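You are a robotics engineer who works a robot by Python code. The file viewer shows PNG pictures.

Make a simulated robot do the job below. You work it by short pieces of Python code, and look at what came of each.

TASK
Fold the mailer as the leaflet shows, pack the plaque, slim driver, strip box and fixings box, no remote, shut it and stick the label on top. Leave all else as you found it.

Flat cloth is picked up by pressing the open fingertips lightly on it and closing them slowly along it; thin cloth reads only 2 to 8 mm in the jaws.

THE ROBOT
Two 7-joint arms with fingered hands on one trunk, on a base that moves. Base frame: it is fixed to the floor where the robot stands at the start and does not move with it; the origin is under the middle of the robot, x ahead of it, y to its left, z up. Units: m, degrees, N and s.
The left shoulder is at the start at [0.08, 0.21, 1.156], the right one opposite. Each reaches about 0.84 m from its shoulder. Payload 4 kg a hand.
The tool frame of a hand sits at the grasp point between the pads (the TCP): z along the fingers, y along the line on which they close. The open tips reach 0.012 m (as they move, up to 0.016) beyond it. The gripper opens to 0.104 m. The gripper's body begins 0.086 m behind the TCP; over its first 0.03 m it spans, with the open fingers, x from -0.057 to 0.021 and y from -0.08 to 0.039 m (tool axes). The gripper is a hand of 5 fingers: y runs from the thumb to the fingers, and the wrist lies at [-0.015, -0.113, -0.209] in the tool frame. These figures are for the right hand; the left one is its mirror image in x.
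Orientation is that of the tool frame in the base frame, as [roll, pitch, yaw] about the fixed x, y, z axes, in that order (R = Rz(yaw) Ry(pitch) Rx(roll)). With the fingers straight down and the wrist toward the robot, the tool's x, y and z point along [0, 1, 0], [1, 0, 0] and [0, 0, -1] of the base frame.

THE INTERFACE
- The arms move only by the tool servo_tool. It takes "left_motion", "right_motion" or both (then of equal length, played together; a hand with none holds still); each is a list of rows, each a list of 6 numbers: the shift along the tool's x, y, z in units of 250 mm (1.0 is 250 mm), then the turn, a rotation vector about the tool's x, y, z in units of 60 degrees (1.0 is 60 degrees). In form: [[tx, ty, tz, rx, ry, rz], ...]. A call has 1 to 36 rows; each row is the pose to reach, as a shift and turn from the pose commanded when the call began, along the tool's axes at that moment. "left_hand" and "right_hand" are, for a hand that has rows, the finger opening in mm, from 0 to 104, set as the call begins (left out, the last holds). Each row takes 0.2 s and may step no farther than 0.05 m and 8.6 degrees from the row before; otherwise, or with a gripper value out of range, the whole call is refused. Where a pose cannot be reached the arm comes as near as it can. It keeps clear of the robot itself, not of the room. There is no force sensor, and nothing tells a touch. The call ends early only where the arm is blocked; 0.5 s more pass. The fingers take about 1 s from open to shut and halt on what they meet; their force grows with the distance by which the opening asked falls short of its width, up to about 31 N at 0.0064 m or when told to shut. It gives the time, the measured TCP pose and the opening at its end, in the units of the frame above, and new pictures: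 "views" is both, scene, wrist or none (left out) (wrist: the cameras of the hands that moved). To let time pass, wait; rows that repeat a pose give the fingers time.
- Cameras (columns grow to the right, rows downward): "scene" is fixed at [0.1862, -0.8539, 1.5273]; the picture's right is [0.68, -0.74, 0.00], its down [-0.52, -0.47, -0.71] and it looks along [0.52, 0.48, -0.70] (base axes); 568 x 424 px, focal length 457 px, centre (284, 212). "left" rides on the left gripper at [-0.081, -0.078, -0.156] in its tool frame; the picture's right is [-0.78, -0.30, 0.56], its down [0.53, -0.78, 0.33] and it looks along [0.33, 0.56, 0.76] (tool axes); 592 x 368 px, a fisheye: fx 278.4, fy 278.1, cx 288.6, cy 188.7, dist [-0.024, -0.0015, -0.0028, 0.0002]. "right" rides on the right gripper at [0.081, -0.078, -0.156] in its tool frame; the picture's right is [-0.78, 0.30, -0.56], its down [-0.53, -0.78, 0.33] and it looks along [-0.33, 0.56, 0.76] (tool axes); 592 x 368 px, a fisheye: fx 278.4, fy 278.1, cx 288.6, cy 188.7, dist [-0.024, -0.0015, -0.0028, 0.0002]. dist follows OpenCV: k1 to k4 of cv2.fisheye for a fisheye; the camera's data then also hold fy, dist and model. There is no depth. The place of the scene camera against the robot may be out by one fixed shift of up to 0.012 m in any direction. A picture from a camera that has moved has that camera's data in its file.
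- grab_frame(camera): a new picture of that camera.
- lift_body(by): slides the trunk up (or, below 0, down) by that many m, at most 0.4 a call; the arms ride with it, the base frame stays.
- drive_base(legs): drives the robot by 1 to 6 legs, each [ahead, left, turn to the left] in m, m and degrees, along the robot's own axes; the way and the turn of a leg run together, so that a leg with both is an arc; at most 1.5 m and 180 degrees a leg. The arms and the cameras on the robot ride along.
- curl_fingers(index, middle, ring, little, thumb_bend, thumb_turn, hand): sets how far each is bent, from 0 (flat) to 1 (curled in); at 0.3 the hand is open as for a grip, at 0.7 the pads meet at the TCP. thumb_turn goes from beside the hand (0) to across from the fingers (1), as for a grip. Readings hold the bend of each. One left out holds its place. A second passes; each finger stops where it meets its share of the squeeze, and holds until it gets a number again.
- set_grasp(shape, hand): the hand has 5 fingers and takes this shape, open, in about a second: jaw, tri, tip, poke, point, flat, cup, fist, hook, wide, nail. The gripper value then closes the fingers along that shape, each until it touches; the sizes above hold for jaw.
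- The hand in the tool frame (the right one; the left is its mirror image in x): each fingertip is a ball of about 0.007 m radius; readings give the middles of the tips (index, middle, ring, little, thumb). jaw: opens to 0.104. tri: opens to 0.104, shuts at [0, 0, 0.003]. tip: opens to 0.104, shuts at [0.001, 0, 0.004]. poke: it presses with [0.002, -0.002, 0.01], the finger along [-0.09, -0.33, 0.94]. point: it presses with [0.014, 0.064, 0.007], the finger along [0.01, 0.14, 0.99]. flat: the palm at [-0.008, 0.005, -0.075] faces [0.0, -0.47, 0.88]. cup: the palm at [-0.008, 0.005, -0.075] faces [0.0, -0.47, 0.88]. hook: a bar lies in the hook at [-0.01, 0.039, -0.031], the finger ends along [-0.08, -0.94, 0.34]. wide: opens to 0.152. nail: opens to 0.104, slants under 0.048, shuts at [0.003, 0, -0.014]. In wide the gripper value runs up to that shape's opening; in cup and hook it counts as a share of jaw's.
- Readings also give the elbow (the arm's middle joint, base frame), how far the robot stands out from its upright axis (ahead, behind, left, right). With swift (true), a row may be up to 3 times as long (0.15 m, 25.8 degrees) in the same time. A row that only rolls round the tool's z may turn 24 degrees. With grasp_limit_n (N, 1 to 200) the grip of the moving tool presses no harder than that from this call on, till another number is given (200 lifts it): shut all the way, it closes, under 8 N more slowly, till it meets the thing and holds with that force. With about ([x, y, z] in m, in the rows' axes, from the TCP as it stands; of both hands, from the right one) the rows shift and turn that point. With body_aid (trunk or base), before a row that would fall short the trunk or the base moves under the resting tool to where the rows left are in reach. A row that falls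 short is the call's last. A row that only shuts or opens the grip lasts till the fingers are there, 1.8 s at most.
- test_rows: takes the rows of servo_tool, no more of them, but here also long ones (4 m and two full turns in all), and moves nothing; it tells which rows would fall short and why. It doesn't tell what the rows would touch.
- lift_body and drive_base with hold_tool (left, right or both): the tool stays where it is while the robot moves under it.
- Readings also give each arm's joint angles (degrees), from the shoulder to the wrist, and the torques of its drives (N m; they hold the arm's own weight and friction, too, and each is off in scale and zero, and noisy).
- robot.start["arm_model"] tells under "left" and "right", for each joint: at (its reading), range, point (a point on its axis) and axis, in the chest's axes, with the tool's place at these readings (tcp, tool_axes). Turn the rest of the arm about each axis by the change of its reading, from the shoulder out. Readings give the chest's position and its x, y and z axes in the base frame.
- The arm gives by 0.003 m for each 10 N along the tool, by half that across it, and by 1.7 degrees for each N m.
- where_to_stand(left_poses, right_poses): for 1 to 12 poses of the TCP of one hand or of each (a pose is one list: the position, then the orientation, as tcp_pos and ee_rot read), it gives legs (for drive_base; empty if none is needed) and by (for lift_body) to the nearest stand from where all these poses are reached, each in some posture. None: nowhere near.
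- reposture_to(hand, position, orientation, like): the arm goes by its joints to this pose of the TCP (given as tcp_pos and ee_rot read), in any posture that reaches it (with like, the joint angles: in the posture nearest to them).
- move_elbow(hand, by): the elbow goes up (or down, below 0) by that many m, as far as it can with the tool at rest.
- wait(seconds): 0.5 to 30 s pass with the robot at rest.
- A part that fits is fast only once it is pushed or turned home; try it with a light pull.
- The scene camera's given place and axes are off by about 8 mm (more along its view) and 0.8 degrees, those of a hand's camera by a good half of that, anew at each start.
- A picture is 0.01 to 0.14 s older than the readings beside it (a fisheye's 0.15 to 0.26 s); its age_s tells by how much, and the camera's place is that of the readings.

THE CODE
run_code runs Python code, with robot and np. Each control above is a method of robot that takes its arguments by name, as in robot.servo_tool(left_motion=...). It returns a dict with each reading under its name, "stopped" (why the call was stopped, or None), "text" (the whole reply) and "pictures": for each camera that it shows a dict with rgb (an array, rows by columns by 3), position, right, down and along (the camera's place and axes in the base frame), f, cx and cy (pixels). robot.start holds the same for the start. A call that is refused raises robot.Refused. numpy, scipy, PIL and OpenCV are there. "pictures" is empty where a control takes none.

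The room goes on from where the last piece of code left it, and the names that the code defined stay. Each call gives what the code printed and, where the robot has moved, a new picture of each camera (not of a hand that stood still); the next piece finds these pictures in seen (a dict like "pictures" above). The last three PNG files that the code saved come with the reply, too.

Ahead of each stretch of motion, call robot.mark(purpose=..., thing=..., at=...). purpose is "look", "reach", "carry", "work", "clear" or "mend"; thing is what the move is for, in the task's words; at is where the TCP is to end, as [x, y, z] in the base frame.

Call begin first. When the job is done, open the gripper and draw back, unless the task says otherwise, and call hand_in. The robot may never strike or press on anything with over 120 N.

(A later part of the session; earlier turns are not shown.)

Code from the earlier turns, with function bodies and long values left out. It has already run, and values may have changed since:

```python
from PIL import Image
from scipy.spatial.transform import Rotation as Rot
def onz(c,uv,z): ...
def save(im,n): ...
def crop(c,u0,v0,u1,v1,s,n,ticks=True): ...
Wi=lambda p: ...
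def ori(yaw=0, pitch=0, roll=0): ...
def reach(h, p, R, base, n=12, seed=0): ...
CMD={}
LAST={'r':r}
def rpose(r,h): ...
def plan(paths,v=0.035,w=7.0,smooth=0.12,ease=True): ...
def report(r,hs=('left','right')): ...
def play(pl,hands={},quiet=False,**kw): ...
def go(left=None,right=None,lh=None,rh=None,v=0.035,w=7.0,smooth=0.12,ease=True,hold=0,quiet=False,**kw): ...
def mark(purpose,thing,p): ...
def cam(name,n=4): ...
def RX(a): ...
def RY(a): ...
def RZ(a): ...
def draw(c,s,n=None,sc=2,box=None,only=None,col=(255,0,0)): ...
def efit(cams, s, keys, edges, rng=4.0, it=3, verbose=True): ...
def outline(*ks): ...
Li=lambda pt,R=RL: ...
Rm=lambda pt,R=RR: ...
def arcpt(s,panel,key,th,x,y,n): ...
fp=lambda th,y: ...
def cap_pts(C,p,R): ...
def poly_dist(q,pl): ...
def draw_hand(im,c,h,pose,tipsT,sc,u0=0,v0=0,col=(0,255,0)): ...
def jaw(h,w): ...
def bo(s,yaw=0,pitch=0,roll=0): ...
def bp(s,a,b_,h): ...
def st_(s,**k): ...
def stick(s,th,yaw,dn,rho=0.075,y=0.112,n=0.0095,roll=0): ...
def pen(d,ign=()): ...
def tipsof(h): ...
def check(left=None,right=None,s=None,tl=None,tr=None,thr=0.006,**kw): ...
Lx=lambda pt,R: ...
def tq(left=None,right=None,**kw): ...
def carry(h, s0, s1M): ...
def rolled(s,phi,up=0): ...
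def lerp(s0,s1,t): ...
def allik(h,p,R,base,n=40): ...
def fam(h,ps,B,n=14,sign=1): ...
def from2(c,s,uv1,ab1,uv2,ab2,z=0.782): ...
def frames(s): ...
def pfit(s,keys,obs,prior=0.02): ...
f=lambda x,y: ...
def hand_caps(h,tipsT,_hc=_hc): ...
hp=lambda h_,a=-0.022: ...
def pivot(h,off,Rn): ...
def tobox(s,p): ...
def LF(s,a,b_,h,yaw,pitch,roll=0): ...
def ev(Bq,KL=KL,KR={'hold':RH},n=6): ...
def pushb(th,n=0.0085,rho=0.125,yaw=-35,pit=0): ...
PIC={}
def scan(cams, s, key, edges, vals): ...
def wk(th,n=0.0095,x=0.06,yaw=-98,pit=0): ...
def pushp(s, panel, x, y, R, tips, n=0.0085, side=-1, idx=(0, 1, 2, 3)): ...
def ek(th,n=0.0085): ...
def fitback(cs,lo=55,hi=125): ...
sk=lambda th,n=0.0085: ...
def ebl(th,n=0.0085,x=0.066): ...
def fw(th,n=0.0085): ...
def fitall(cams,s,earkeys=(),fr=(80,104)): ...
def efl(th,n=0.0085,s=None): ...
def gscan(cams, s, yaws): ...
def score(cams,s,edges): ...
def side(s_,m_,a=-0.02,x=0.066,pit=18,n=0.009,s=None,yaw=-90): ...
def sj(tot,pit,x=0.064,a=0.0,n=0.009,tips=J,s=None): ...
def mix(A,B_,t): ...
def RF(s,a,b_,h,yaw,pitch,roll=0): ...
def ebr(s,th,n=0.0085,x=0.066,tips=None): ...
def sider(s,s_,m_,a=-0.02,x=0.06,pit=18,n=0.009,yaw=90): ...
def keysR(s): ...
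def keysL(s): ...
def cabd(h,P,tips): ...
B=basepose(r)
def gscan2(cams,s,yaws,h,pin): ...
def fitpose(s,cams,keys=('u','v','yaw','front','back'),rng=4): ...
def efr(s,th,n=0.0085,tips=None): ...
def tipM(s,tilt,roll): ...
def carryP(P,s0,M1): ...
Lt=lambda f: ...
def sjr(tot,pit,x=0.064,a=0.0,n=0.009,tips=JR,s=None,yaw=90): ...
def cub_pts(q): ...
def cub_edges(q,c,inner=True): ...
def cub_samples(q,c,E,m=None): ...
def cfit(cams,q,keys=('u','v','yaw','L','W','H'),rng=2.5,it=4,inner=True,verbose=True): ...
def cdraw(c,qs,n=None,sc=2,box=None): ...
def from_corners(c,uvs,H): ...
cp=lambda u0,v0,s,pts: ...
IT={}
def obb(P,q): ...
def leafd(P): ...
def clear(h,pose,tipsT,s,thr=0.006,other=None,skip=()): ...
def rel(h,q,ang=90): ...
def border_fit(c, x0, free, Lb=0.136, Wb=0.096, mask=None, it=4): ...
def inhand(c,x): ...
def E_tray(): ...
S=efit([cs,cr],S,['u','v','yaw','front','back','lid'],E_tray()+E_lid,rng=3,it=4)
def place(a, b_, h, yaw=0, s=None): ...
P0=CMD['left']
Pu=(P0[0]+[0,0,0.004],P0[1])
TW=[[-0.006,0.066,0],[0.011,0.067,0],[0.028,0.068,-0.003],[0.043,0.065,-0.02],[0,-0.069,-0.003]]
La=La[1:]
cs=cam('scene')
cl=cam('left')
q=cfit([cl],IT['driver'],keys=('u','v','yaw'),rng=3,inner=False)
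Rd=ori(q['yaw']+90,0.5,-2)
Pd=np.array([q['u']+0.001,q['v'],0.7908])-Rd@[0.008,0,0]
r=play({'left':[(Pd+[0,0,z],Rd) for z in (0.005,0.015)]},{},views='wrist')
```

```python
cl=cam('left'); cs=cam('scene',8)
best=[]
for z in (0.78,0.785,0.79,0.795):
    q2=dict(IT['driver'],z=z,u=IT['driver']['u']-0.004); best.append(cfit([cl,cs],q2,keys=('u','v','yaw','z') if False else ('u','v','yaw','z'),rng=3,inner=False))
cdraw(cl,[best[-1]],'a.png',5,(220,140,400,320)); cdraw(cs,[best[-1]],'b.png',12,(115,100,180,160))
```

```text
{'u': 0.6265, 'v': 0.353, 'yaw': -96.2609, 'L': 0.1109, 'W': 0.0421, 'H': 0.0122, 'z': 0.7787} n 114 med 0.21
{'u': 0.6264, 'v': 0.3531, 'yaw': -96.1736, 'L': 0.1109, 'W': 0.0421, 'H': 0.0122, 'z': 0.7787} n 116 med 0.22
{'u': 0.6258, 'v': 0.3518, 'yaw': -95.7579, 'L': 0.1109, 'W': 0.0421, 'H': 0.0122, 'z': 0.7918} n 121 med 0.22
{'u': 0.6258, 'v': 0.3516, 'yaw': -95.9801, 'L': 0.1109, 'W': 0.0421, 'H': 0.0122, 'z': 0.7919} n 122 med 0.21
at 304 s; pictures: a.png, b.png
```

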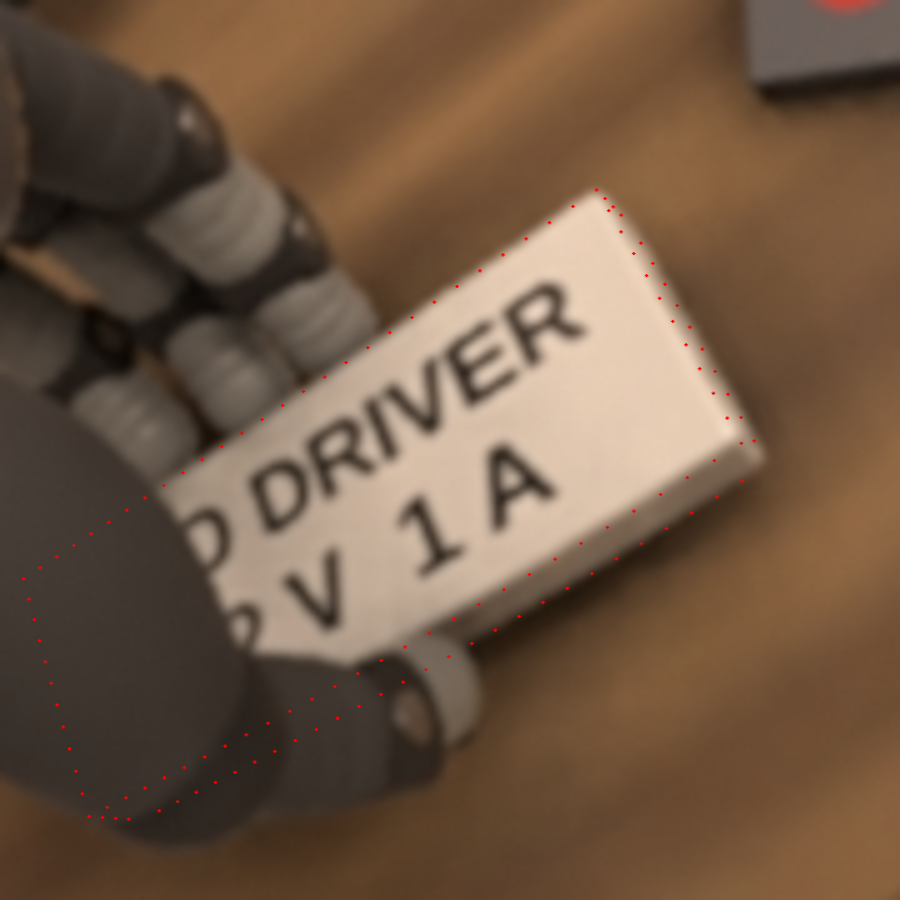

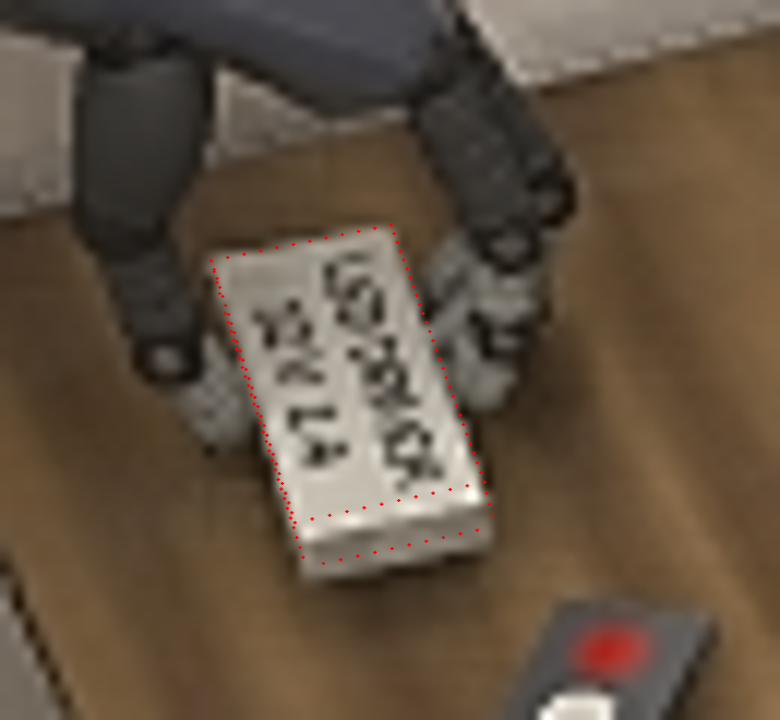

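```python
def cub_pts(q):
    u,v,yaw,L,Wd,H=[q[k] for k in ('u','v','yaw','L','W','H')]; z0=q.get('z',0.78); R=RZ(yaw)@RY(q.get('pit',0)*1000)@RX(q.get('rol',0)*1000)
    return np.array([[u,v,z0]+R@[sx*L/2,sy*Wd/2,h] for h in (0,H) for sx,sy in ((1,1),(-1,1),(-1,-1),(1,-1))])
qd=dict(best[-1],pit=0.002,rol=0.0,H=0.013)
for i in range(2): qd=cfit([cl,cs],qd,keys=('u','v','yaw','z','pit','rol'),rng=2.5,inner=True)
cdraw(cl,[qd],'a.png',5,(220,140,400,320)); cdraw(cs,[qd],'b.png',12,(115,100,180,160))
r=LAST['r']; print(r['left_bend'],r['left_grip_width'])
```

```text
{'u': 0.6265, 'v': 0.3517, 'yaw': -94.741, 'L': 0.1109, 'W': 0.0421, 'H': 0.013, 'z': 0.7902, 'pit': 0.0027, 'rol': -0.0003} n 190 med 0.36
{'u': 0.6264, 'v': 0.3514, 'yaw': -94.6935, 'L': 0.1109, 'W': 0.0421, 'H': 0.013, 'z': 0.7903, 'pit': 0.0028, 'rol': -0.0004} n 188 med 0.36
[0.56, 0.57, 0.57, 0.44, 0.54, 1.0] 0.0382
at 304 s; pictures: a.png, b.png
```

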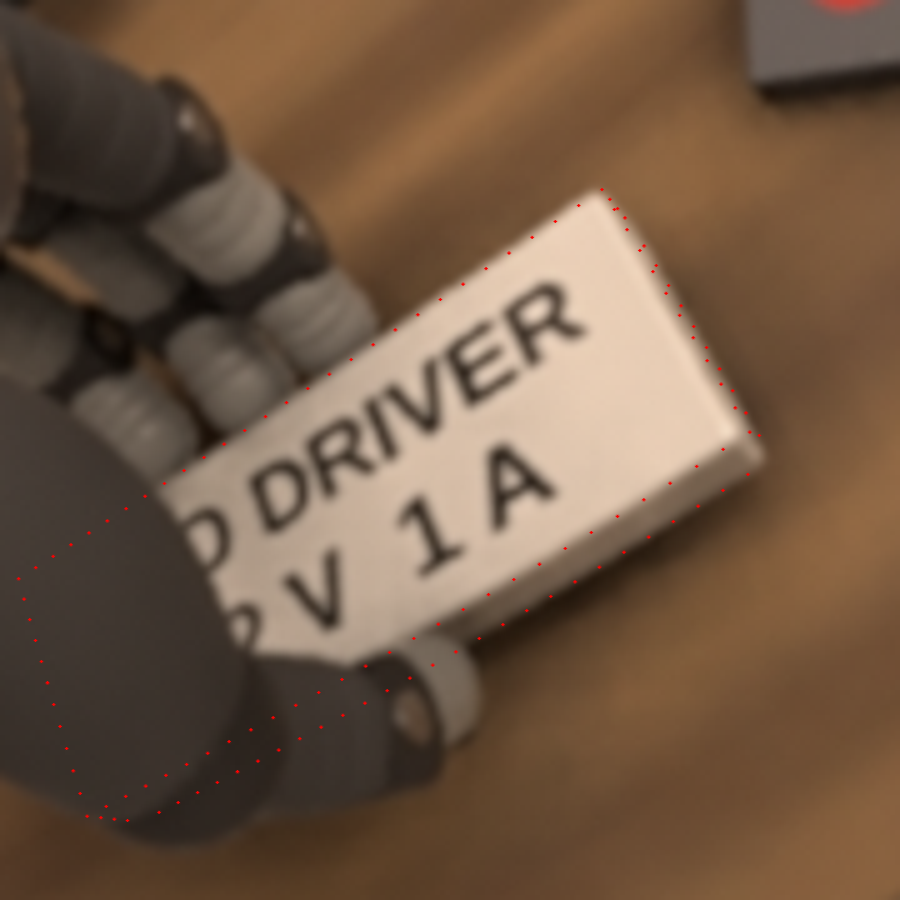

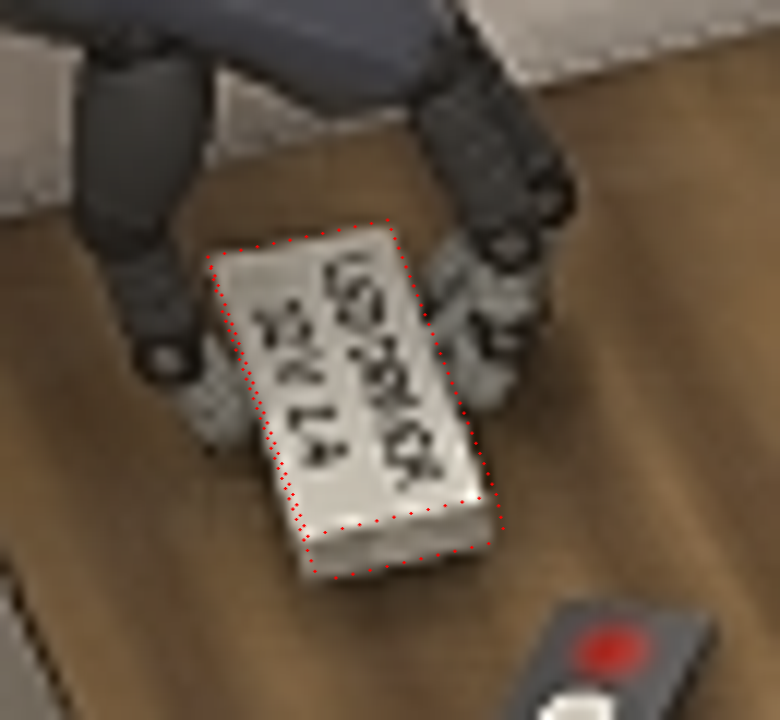

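```python
def held(h,q,dy=90):
    p,R=rpose(LAST['r'],h); Ro=RZ(q['yaw'])@RY(q.get('pit',0)*1000)@RX(q.get('rol',0)*1000)@RZ(dy)
    return R.T@(np.array([q['u'],q['v'],q.get('z',0.78)])-p),R.T@Ro
offP,Rrel=held('left',qd); print(offP.round(4),np.degrees(Rot.from_matrix(Rrel@ori(0)).as_rotvec()).round(1))
IT.pop('driver')
P0=CMD['left']; Pl=place(0.003,-0.045,0.007)
La=[(np.array([0.635,0.31,0.86]),mix(P0,Pl,0.15)[1]),place(-0.035,0.21,0.112,3),place(-0.003,0.0,0.112),place(0.003,-0.04,0.08),place(0.003,-0.045,0.02)]
TLg=np.array(tipsof('left')); check(left=La+[Pl],s=S,tl=TLg,thr=0.012,v=0.03,w=5)
mark('carry','slim driver',Pl[0])
r=go(left=La,v=0.03,w=5,smooth=0.2,views='both')
cl=cam('left'); draw(cl,S,'c.png',2)
```

```text
[ 0.0067 -0.001   0.016 ] [ 0.9  4.8 -3.8]
left 26 {'tt-floor': (11, 25)}
26 rows: every row is in reach
left fingertips at the last pose, as now bent (base frame): [[0.632, -0.488, 0.805], [0.644, -0.476, 0.803], [0.656, -0.464, 0.806], [0.68, -0.466, 0.818], [0.599, -0.446, 0.804]]
t 310.5 stopped: None
  left tcp [ 0.7379 -0.239   0.8197] err mm [-1.1 -1.2  1.2] rot [0.1 0.1 0.3] w 0.0 elb [0.42 0.04 1.01] q [-65.8, 11.7, 34.7, 78.7, -14.5, -50.7, 20.5] tq [-0.16, 5.43, -1.26, 4.5, -0.34, 0.72, -0.02]
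  right tcp [ 0.6506 -0.4813  0.8517] err mm [-1.1 -0.9 -0.3] rot [ 0.  -0.4 -0. ] w 0.0588 elb [ 0.39 -0.35  1.02] q [27.5, 13.3, 10.9, 81.8, 34.9, -98.7, -94.0] tq [0.47, 7.15, -0.17, 5.15, 0.8, -0.06, 0.04]
at 311 s; pictures: scene, left, c.png
```

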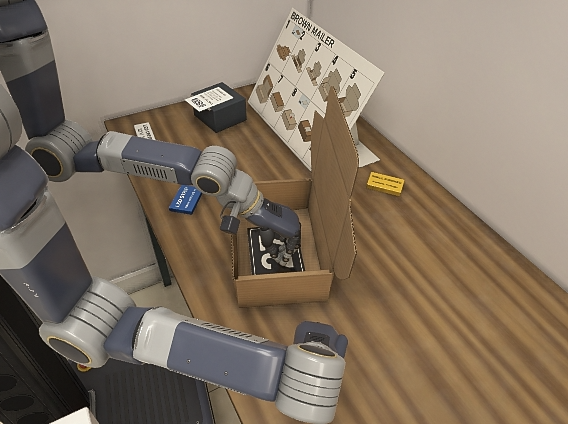

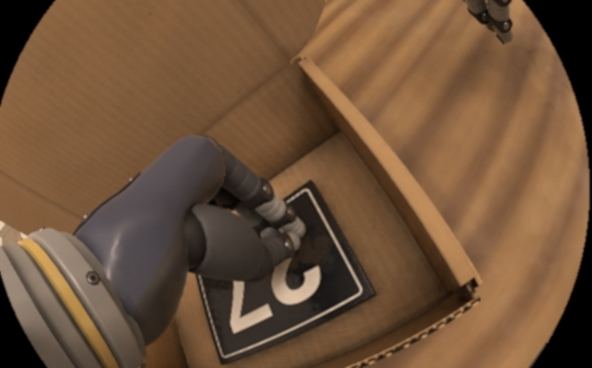

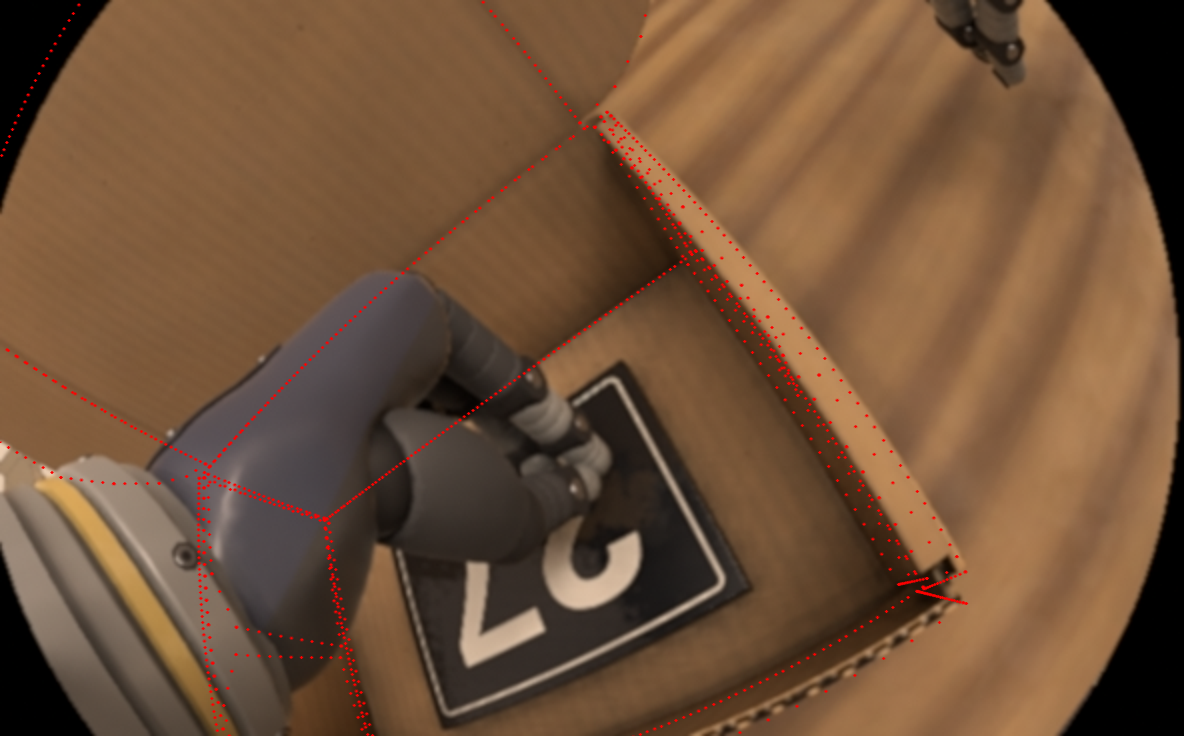

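```python
IT['driver']=dict(u=0.6275,v=0.352,yaw=-96,L=0.1109,W=0.0421,H=0.013); q=IT['driver']
Rd=ori(q['yaw']+90,0.5,-3); Pd=np.array([q['u'],q['v'],0.7935])-Rd@[0.008,0,0]
P0=CMD['left']
La=[(bp(S,0,-0.03,0.122),P0[1]),(np.array([0.70,0.0,0.915]),ori(-16)),(np.array([Pd[0]+0.005,Pd[1]-0.06,0.865]),Rd),(Pd+[0,0,0.03],Rd)]
mark('mend','slim driver',La[-1][0])
r=go(left=La,lh=66,v=0.042,views='both',grasp_limit_n=200)
cs=cam('scene',8); cl=cam('left')
cdraw(cl,IT.values(),'c.png'); cdraw(cs,IT.values(),'b.png',10,(115,100,200,180))
```

```text
t 314.4 stopped: None
  left tcp [0.6252 0.3432 0.8244] err mm [-1.4 -0.9  0.5] rot [-0.1 -0.1 -0.3] w 0.0652 elb [0.26 0.26 1.12] q [-40.4, -49.4, 68.3, 84.3, 82.8, -44.5, -54.0] tq [1.03, -6.68, 2.45, 2.82, 0.45, 0.44, 0.0]
  right tcp [ 0.6502 -0.4788  0.852 ] err mm [-1.5  1.6 -0. ] rot [ 0.  -0.3 -0. ] w 0.0588 elb [ 0.39 -0.35  1.02] q [27.5, 13.4, 10.8, 81.6, 34.8, -98.6, -94.0] tq [0.41, 7.29, -0.12, 5.37, 0.82, -0.06, 0.04]
at 314 s; pictures: scene, left, c.png, b.png
```

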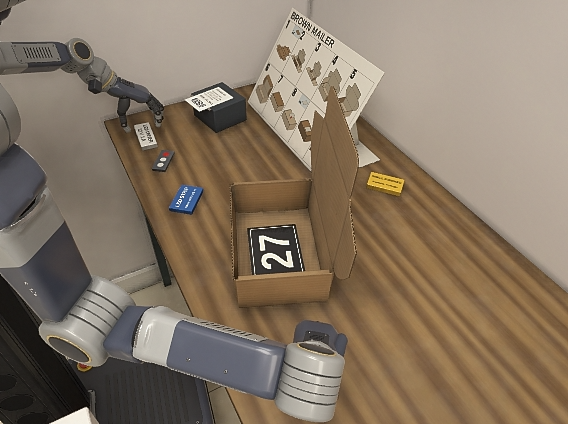

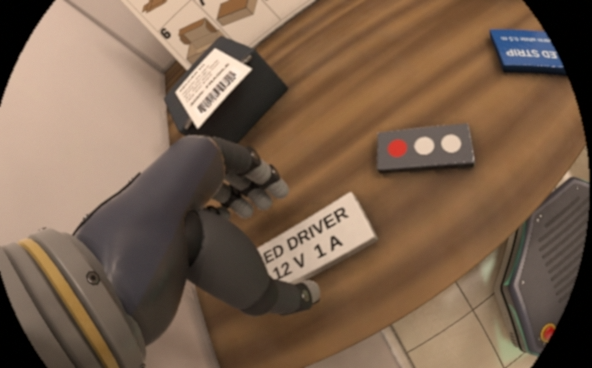

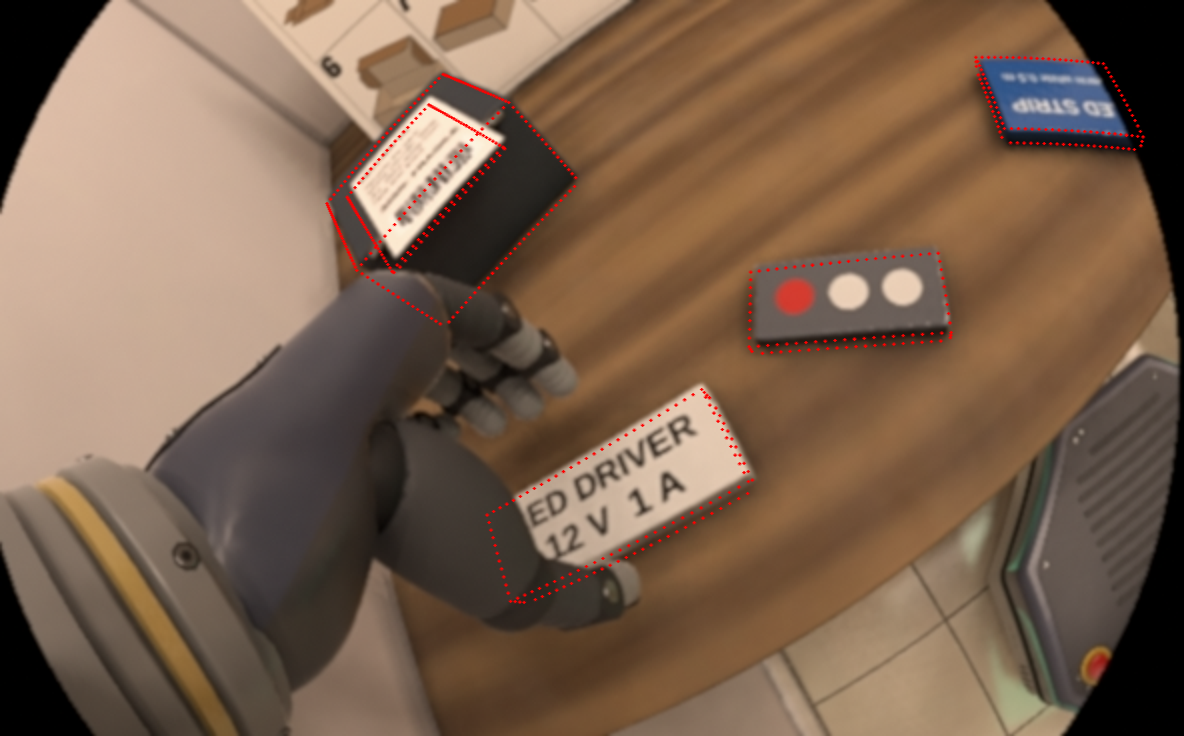

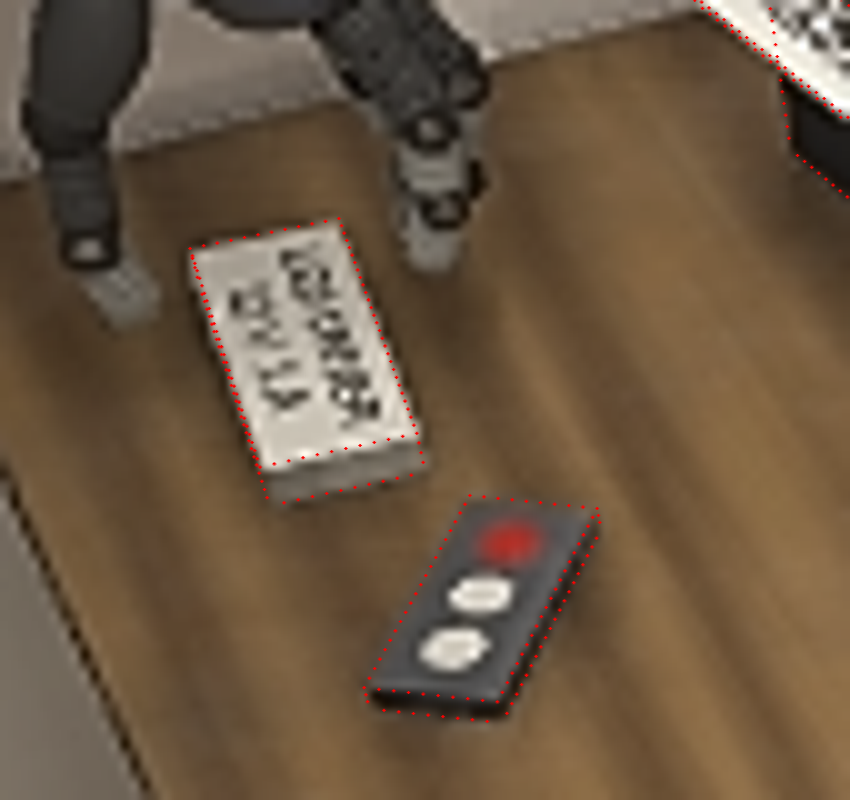

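```python
q=cfit([cl,cs],IT['driver'],keys=('u','v','yaw','H'),rng=3,inner=False); IT['driver']=q
Rd=ori(q['yaw']+90,1.2,-3.5); Pd=np.array([q['u']+0.0015,q['v'],0.7935])-Rd@[0.007,0,0]; Pd[2]=0.7935
mark('mend','slim driver',Pd)
r=go(left=[(Pd,Rd)],lh=58,v=0.014,quiet=True); print(rel('left',q))
r=play({'left':[CMD['left']]},{'left':0},quiet=True,grasp_limit_n=4); report(r,['left']); print(rel('left',q),r['left_bend'])
r=play({'left':[(Pd-[0,0,0.0045],Rd)]},{},quiet=True); report(r,['left']); print(rel('left',q),r['left_bend'])
r=play({'left':[CMD['left']]},{'left':0},quiet=True,grasp_limit_n=25); report(r,['left']); print(rel('left',q),r['left_bend'])
```

```text
{'u': 0.6288, 'v': 0.3505, 'yaw': -94.8283, 'L': 0.1109, 'W': 0.0421, 'H': 0.0129} n 138 med 0.35
[[ 0.0376 -0.0138  0.0107]
 [ 0.0374  0.0038  0.0095]
 [ 0.0379  0.021   0.0121]
 [ 0.0353  0.0343  0.0212]
 [-0.0351 -0.0078  0.0092]]
t 317.0 stopped: None
  left tcp [0.629  0.3432 0.7939] err mm [-0.7 -0.3  0.4] rot [-0.2  0.1  0.1] w 0.0383 elb [0.27 0.25 1.1 ] q [-41.2, -45.5, 68.2, 78.5, 83.6, -42.2, -58.0] tq [0.55, -6.1, 2.44, 2.71, 0.56, 0.33, -0.01]
[[ 0.0261 -0.0132  0.011 ]
 [ 0.0258  0.0046  0.0099]
 [ 0.0247  0.0204  0.0125]
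 [ 0.0438  0.0365  0.0239]
 [-0.0281 -0.0089  0.01  ]] [0.57, 0.57, 0.58, 0.44, 0.54, 1.0]
t 317.5 stopped: None
  left tcp [0.6286 0.3442 0.7934] err mm [-1.1  0.7  4.4] rot [-0.3 -0.1  0.1] w 0.0388 elb [0.27 0.24 1.11] q [-41.2, -45.1, 68.2, 78.1, 83.8, -42.0, -58.6] tq [0.26, -5.67, 1.47, 1.5, 0.16, 0.14, -0.12]
[[ 0.0256 -0.0122  0.0106]
 [ 0.0252  0.0055  0.0095]
 [ 0.0241  0.0213  0.012 ]
 [ 0.0432  0.0375  0.0235]
 [-0.0287 -0.0067  0.0099]] [0.57, 0.57, 0.57, 0.44, 0.54, 1.0]
t 318.2 stopped: None
  left tcp [0.6281 0.3444 0.7931] err mm [-1.6  0.8  4.1] rot [-0.3 -0.1  0.1] w 0.0356 elb [0.27 0.24 1.11] q [-41.2, -45.1, 68.2, 78.0, 83.8, -42.0, -58.7] tq [0.48, -5.35, 1.62, 1.8, 0.33, 0.18, -0.06]
[[ 0.0239 -0.0125  0.0102]
 [ 0.0246  0.0046  0.0088]
 [ 0.0232  0.0209  0.0123]
 [ 0.041   0.0375  0.0235]
 [-0.0267 -0.0083  0.0093]] [0.57, 0.57, 0.57, 0.46, 0.55, 1.0]
at 318 s; pictures: scene, left
```

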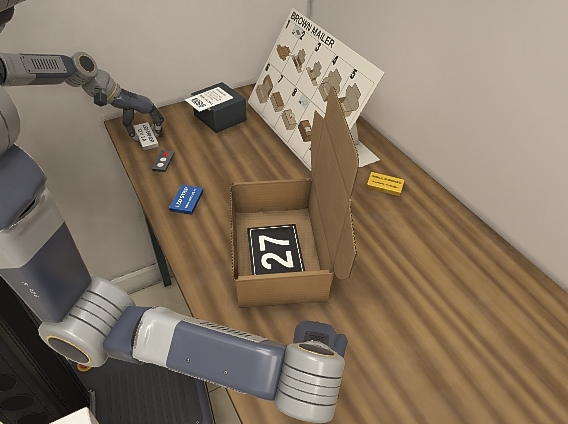

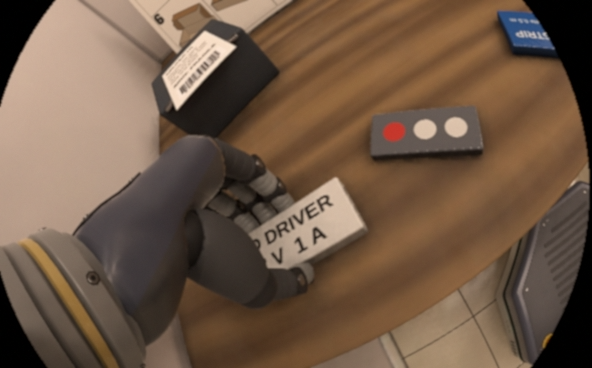

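```python
c0=cam('left')
mark('carry','slim driver',Pd+[0,0,0.015])
r=play({'left':[(Pd+[0,0,z],Rd) for z in (0.0,0.006,0.015)]},{},quiet=True); report(r,['left']); print(rel('left',q),r['left_bend'])
cl=cam('left')
def cmp2(c0,c1,box,n,s=4):
    u0,v0,u1,v1=box; f=lambda c:np.array(Image.fromarray(c['rgb'][v0:v1,u0:u1]).resize(((u1-u0)*s,(v1-v0)*s),Image.BICUBIC))
    a,b_=f(c0),f(c1); g=lambda x:x.mean(2); save(np.hstack([b_,np.dstack([g(a),g(b_),g(b_)]).astype(np.uint8)]),n)
cmp2(c0,cl,(230,150,390,310),'a.png')
```

```text
t 319.3 stopped: None
  left tcp [0.6295 0.3428 0.8091] err mm [-0.2 -0.7  0.6] rot [-0.3  0.   0.1] w 0.0338 elb [0.26 0.25 1.11] q [-40.5, -47.0, 68.4, 81.5, 82.7, -43.2, -55.3] tq [0.93, -6.56, 2.32, 3.21, 0.69, 0.33, -0.09]
[[ 0.0269 -0.0136  0.0261]
 [ 0.0261  0.0032  0.0248]
 [ 0.0247  0.0195  0.0283]
 [ 0.0425  0.0361  0.0394]
 [-0.0242 -0.0096  0.0261]] [0.56, 0.57, 0.58, 0.45, 0.55, 1.0]
at 319 s; pictures: scene, left, a.png
```

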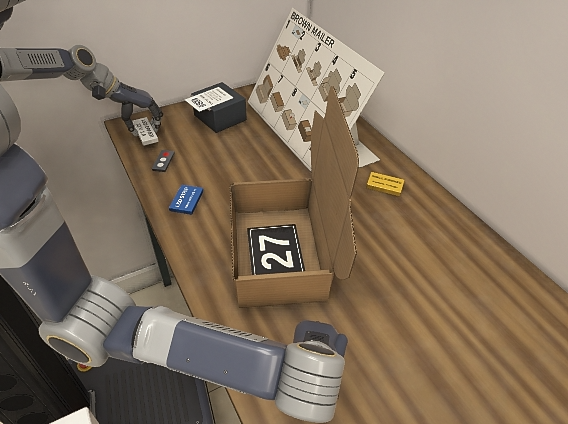

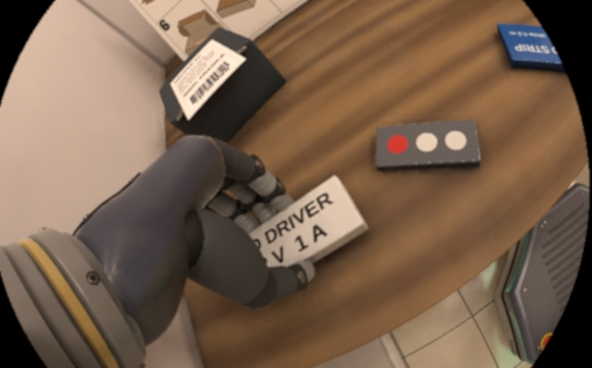

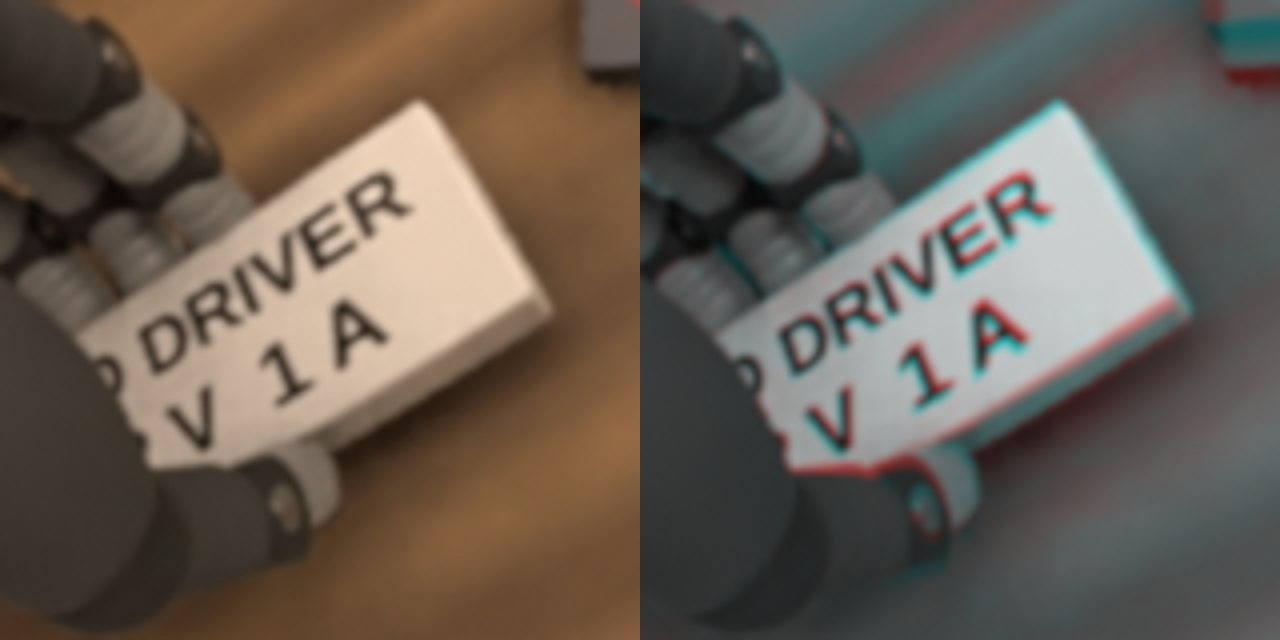

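```python
qd=dict(q,z=0.796,u=q['u']+0.0012); offP,Rrel=held('left',qd); print(offP.round(4))
IT.pop('driver')
P0=CMD['left']; Pl=place(0.003,-0.045,0.008)
La=[(np.array([0.635,0.31,0.86]),mix(P0,Pl,0.15)[1]),place(-0.035,0.21,0.112,3),place(-0.003,0.0,0.112),place(0.003,-0.04,0.08),place(0.003,-0.045,0.02)]
mark('carry','slim driver',Pl[0])
pl=plan({'left':La},v=0.03,w=5,smooth=0.2)['left']
r=play({'left':pl},{},views='both'); print(r['left_bend'])
cl=cam('left'); draw(cl,S,'c.png',2)
```

```text
[ 0.0085 -0.0004  0.0126]
t 325.9 stopped: None
  left tcp [ 0.7366 -0.2395  0.817 ] err mm [-1.3  0.3  1.9] rot [-0.3 -0.1  0. ] w 0.0333 elb [0.42 0.04 1.01] q [-64.9, 11.5, 31.1, 78.0, -19.7, -51.3, 28.8] tq [0.91, 5.72, -0.87, 4.76, -0.29, 0.75, -0.06]
  right tcp [ 0.6508 -0.4809  0.8512] err mm [-0.9 -0.5 -0.8] rot [ 0.  -0.4 -0. ] w 0.0588 elb [ 0.39 -0.36  1.01] q [27.5, 13.4, 10.9, 81.9, 34.9, -98.8, -94.0] tq [0.41, 7.23, -0.13, 5.3, 0.83, -0.06, 0.04]
[0.57, 0.57, 0.58, 0.45, 0.55, 1.0]
at 326 s; pictures: scene, left, c.png
```

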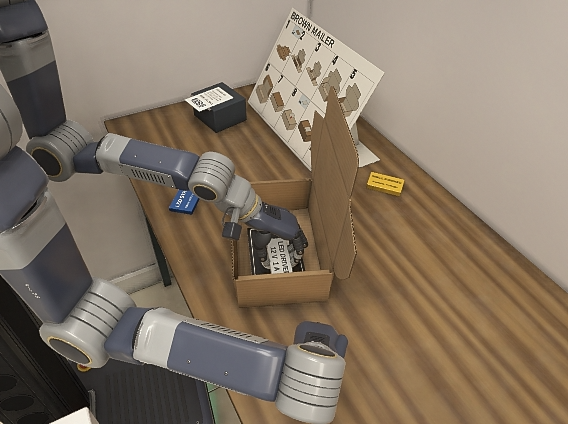

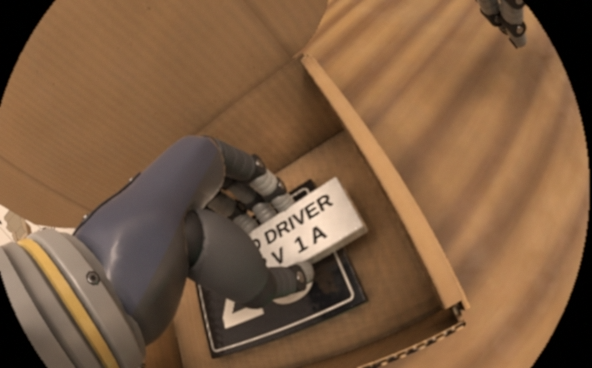

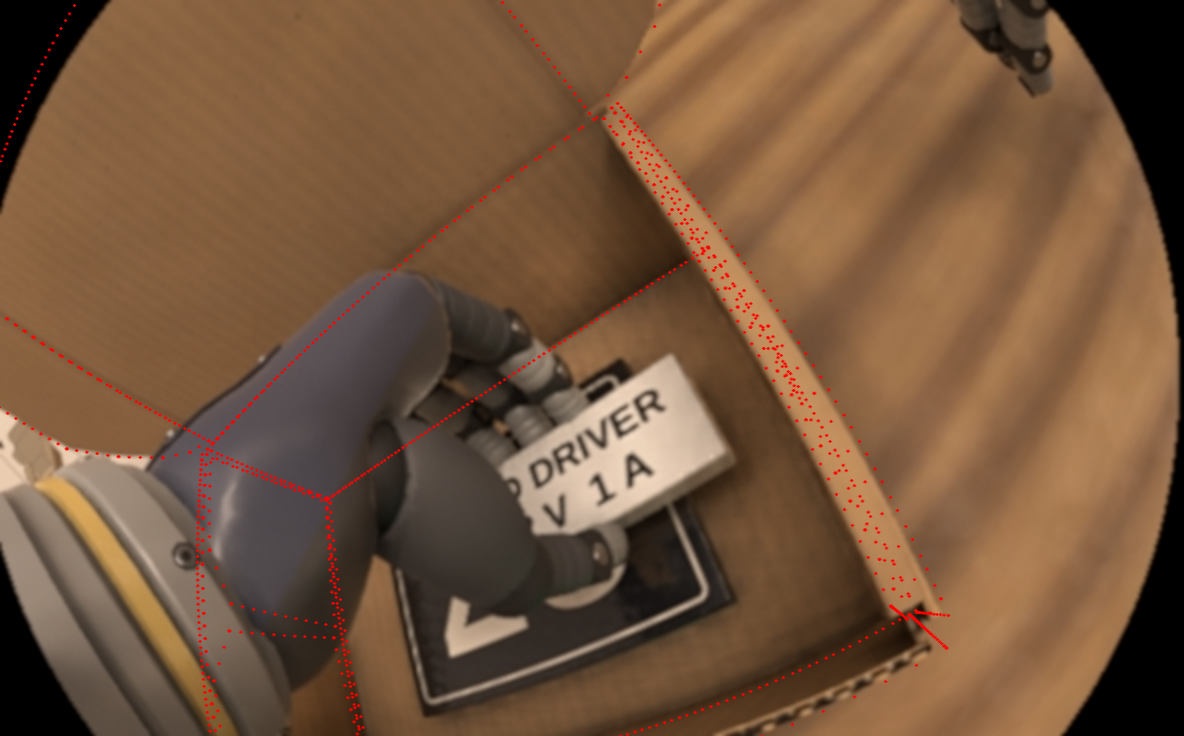

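```python
Pl2=(Pl[0]+[0,0,-0.002],Pl[1]); P0=CMD['left']
r=play({'left':[mix(P0,Pl2,t) for t in (0.5,0.88,1.0)]},{},quiet=True); report(r,['left'])
q=IT['strip']; Rd=ori(q['yaw']+90,1.2,-3.5); Pd=np.array([q['u'],q['v'],0.7925])-Rd@[0.007,0,0]; Pd[2]=0.7925
P0=CMD['left']
La=[(P0[0]+[0,0,0.003],P0[1]),(bp(S,0,-0.035,0.122),P0[1]),(np.array([0.675,0.005,0.905]),mix(P0,(Pd,Rd),0.8)[1]),(Pd+[0,0,0.028],Rd)]
check(left=La+[(Pd,Rd)],s=S,tl=jaw('left',72),thr=0.012)
mark('reach','strip box',La[-1][0])
r=go(left=La,lh=72,v=[0.002,0.04,0.04,0.035],views='both',grasp_limit_n=200)
cs=cam('scene',8); cl=cam('left')
cdraw(cl,IT.values(),'c.png'); crop(cs,160,160,345,315,5,'a.png')
```

```text
t 326.6 stopped: None
  left tcp [ 0.7364 -0.2397  0.8048] err mm [-1.5  0.1  3.7] rot [-0.3  0.   0.1] w 0.0333 elb [0.42 0.04 1.01] q [-64.6, 11.5, 31.0, 75.6, -20.0, -49.0, 29.5] tq [1.34, 5.29, -0.78, 3.54, -0.45, 0.53, -0.12]
left 15 {'t0-table': (3, 14), 't1-table': (1, 14), 't2-table': (4, 14), 'tt-table': (1, 14), 't0-strip': (7, 14), 't1-strip': (7, 14), 't2-strip': (8, 14), 'tt-strip': (7, 14)}
15 rows: every row is in reach
left fingertips at the last pose, as now bent (base frame): [[0.625, -0.188, 0.791], [0.64, -0.18, 0.79], [0.654, -0.17, 0.793], [0.677, -0.177, 0.804], [0.605, -0.141, 0.79]]
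t 330.9 stopped: None
  left tcp [0.6373 0.0455 0.8203] err mm [-2.  -1.5 -0.2] rot [-0.3 -0.1  0.3] w 0.0726 elb [0.31 0.28 1.11] q [-53.0, -44.4, 36.5, 106.9, 46.8, -35.3, -26.2] tq [0.77, -2.94, 0.98, 4.13, 0.16, 0.6, -0.02]
  right tcp [ 0.6496 -0.4801  0.852 ] err mm [-2.1  0.3 -0. ] rot [-0.1 -0.4 -0.1] w 0.0588 elb [ 0.39 -0.36  1.02] q [27.5, 13.4, 10.8, 81.7, 34.9, -98.7, -93.9] tq [0.32, 7.17, -0.25, 5.56, 0.8, -0.05, 0.03]
at 331 s; pictures: scene, left, c.png, a.png
```

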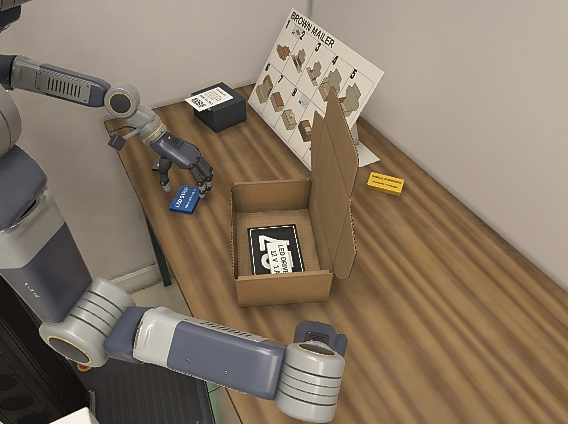

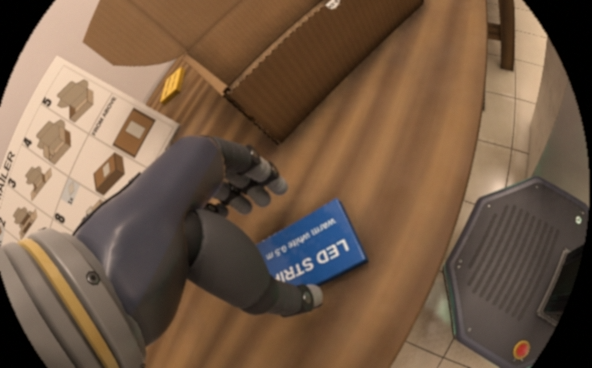

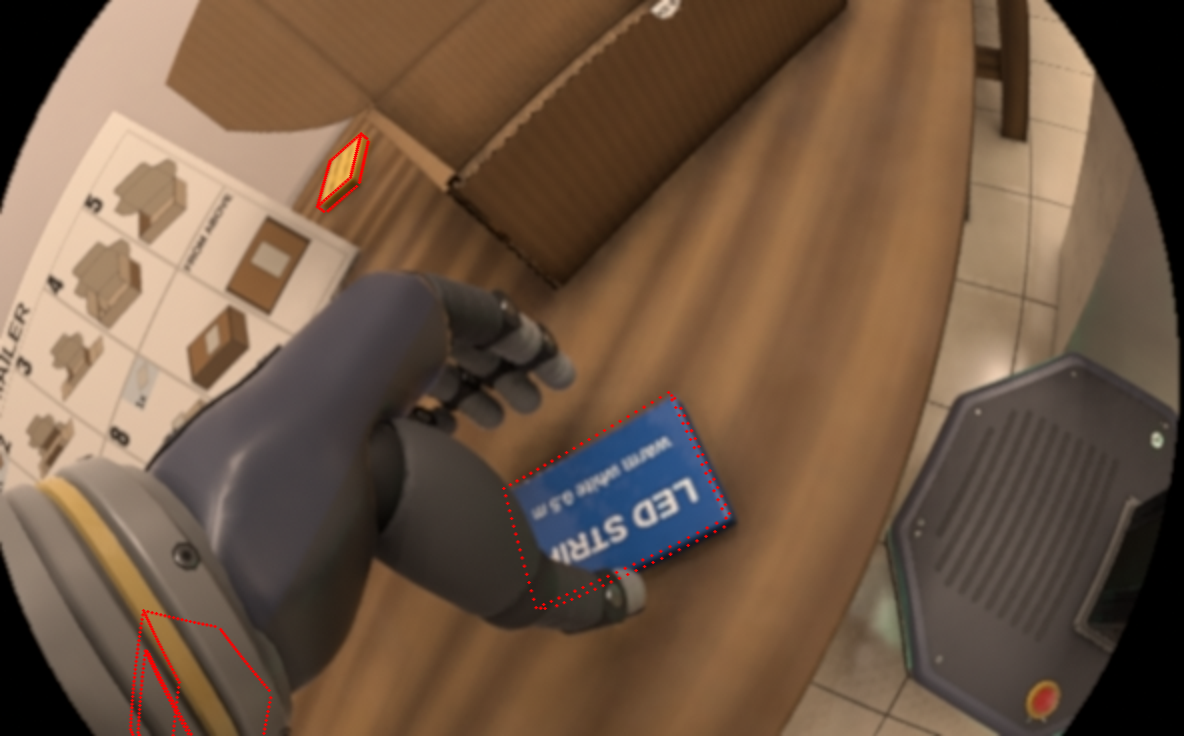

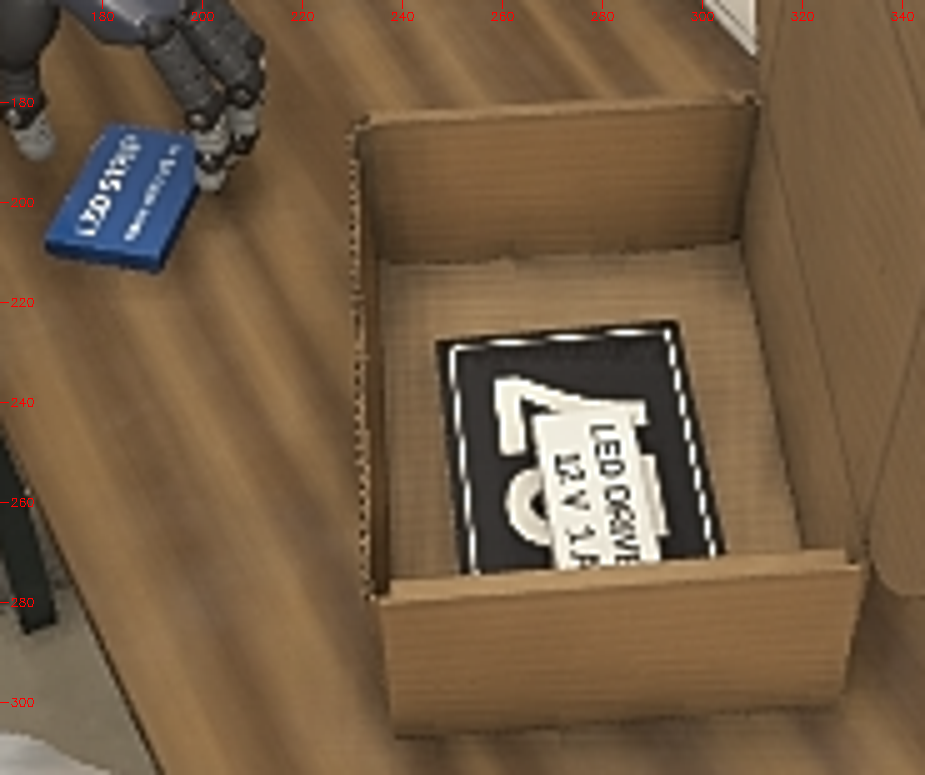

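```python
print([tobox(S,Wi(onz(cs,uv,0.782+0.008+0.013))).round(4) for uv in cp(160,160,5,[(533,415),(632,403)])],[tobox(S,Wi(onz(cs,uv,0.790))).round(4) for uv in cp(160,160,5,[(436,341),(678,321)])])
q=cfit([cl,cs],IT['strip'],keys=('u','v','yaw','H','W'),rng=3,inner=False); IT['strip']=q
Rd=ori(q['yaw']+90,1.0,-4); Pd=np.array([q['u']+0.001,q['v']+0.0005,0.792])-Rd@[0.007,0,0]; Pd[2]=0.792
mark('reach','strip box',Pd)
r=go(left=[(Pd,Rd)],lh=68,v=0.012,quiet=True); print(rel('left',q))
hm=rel('left',q)[[0,1,4],2].min()
if abs(hm-0.0085)>0.0011:
    Pd[2]+=0.0085-hm; r=play({'left':[(Pd,Rd)]},{},quiet=True); print(rel('left',q))
r=play({'left':[CMD['left']]},{'left':0},quiet=True,grasp_limit_n=5); report(r,['left']); print(rel('left',q),r['left_bend'])
```

```text
[array([-0.0207,  0.0096,  0.021 ]), array([0.0224, 0.0124, 0.021 ])] [array([-0.0597,  0.0692,  0.008 ]), array([0.0504, 0.0714, 0.008 ])]
{'u': 0.6428, 'v': 0.0533, 'yaw': -130.5886, 'L': 0.0849, 'W': 0.0514, 'H': 0.0117} n 96 med 0.22
[[ 0.0405 -0.0146  0.0116]
 [ 0.0405  0.0034  0.011 ]
 [ 0.0425  0.0205  0.0132]
 [ 0.0399  0.0354  0.0252]
 [-0.0428 -0.0086  0.0107]]
[[ 0.0417 -0.0147  0.0097]
 [ 0.0417  0.0033  0.0092]
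 [ 0.0437  0.0204  0.0113]
 [ 0.0411  0.0352  0.0234]
 [-0.0424 -0.0084  0.0094]]
t 333.5 stopped: None
  left tcp [0.6376 0.0469 0.7932] err mm [-1.7 -1.6  3.4] rot [ 0.1  0.1 -0.1] w 0.057 elb [0.32 0.28 1.1 ] q [-55.9, -43.0, 36.3, 100.9, 48.5, -31.9, -28.3] tq [0.37, -2.86, 0.93, 3.15, 0.01, 0.46, -0.03]
[[ 0.0346 -0.0146  0.0106]
 [ 0.0355  0.0026  0.0095]
 [ 0.034   0.0197  0.0121]
 [ 0.0352  0.0347  0.0226]
 [-0.0347 -0.0089  0.0095]] [0.49, 0.48, 0.5, 0.51, 0.47, 1.0]
at 333 s; pictures: scene, left
```

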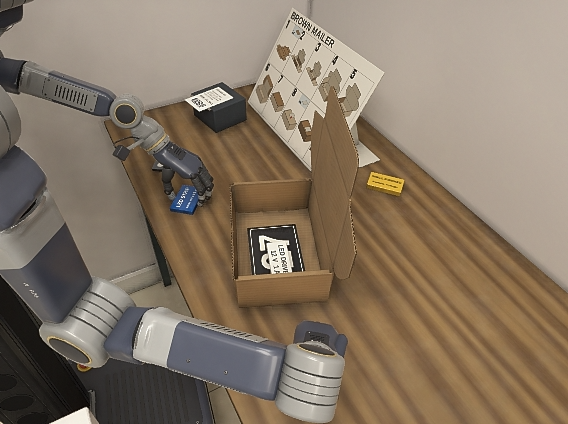

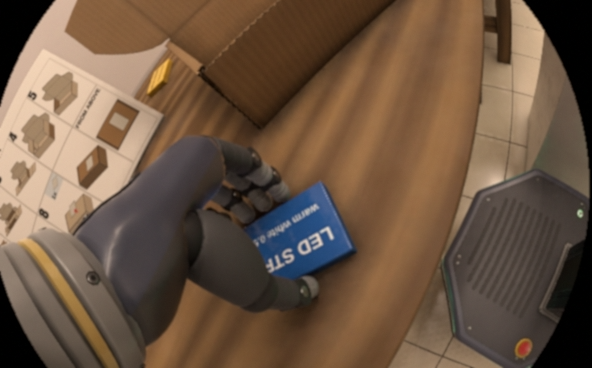

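```python
Pd[2]-=0.002
r=play({'left':[(Pd,Rd)]},{},quiet=True); print(rel('left',q),r['left_grip_width'])
r=play({'left':[CMD['left']]},{'left':0},quiet=True,grasp_limit_n=25); report(r,['left']); print(rel('left',q),r['left_bend'])
zg=rpose(r,'left')[0][2]; c0=cam('left')
if r['left_grip_width']<0.054:
    mark('carry','strip box',Pd+[0,0,0.02])
    r=play({'left':[(Pd+[0,0,z],Rd) for z in (0.005,0.011,0.02)]},{},quiet=True); report(r,['left']); print(rel('left',q),r['left_bend'])
    cl=cam('left'); cmp2(c0,cl,(230,150,390,320),'a.png')
```

```text
[[ 0.0337 -0.015   0.0102]
 [ 0.0337  0.003   0.0086]
 [ 0.0339  0.0204  0.0119]
 [ 0.0297  0.0351  0.0227]
 [-0.0341 -0.0088  0.0092]] 0.0511
t 334.9 stopped: None
  left tcp [0.638  0.0467 0.7929] err mm [-1.3 -1.7  5.1] rot [ 0.   0.  -0.1] w 0.0463 elb [0.32 0.28 1.1 ] q [-56.0, -43.0, 36.2, 100.8, 48.7, -31.6, -28.4] tq [-0.03, -3.31, 0.89, 2.99, 0.26, 0.4, -0.05]
[[ 0.0322 -0.0145  0.0096]
 [ 0.0327  0.0028  0.009 ]
 [ 0.0326  0.0193  0.0116]
 [ 0.0284  0.0352  0.022 ]
 [-0.0318 -0.0091  0.0109]] [0.51, 0.51, 0.52, 0.56, 0.55, 1.0]
t 335.9 stopped: None
  left tcp [0.6383 0.0492 0.8107] err mm [-0.9  0.7  2.9] rot [ 0.1  0.  -0. ] w 0.0449 elb [0.32 0.28 1.11] q [-54.9, -44.4, 37.0, 104.7, 48.0, -34.3, -26.9] tq [-0.1, -3.52, 1.15, 3.74, 0.33, 0.58, -0.09]
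[[ 0.0309 -0.0124  0.0273]
 [ 0.0313  0.0049  0.0267]
 [ 0.0312  0.0215  0.0294]
 [ 0.0267  0.0383  0.0397]
 [-0.0331 -0.007   0.0288]] [0.51, 0.51, 0.52, 0.57, 0.55, 1.0]
at 336 s; pictures: scene, left, a.png
```

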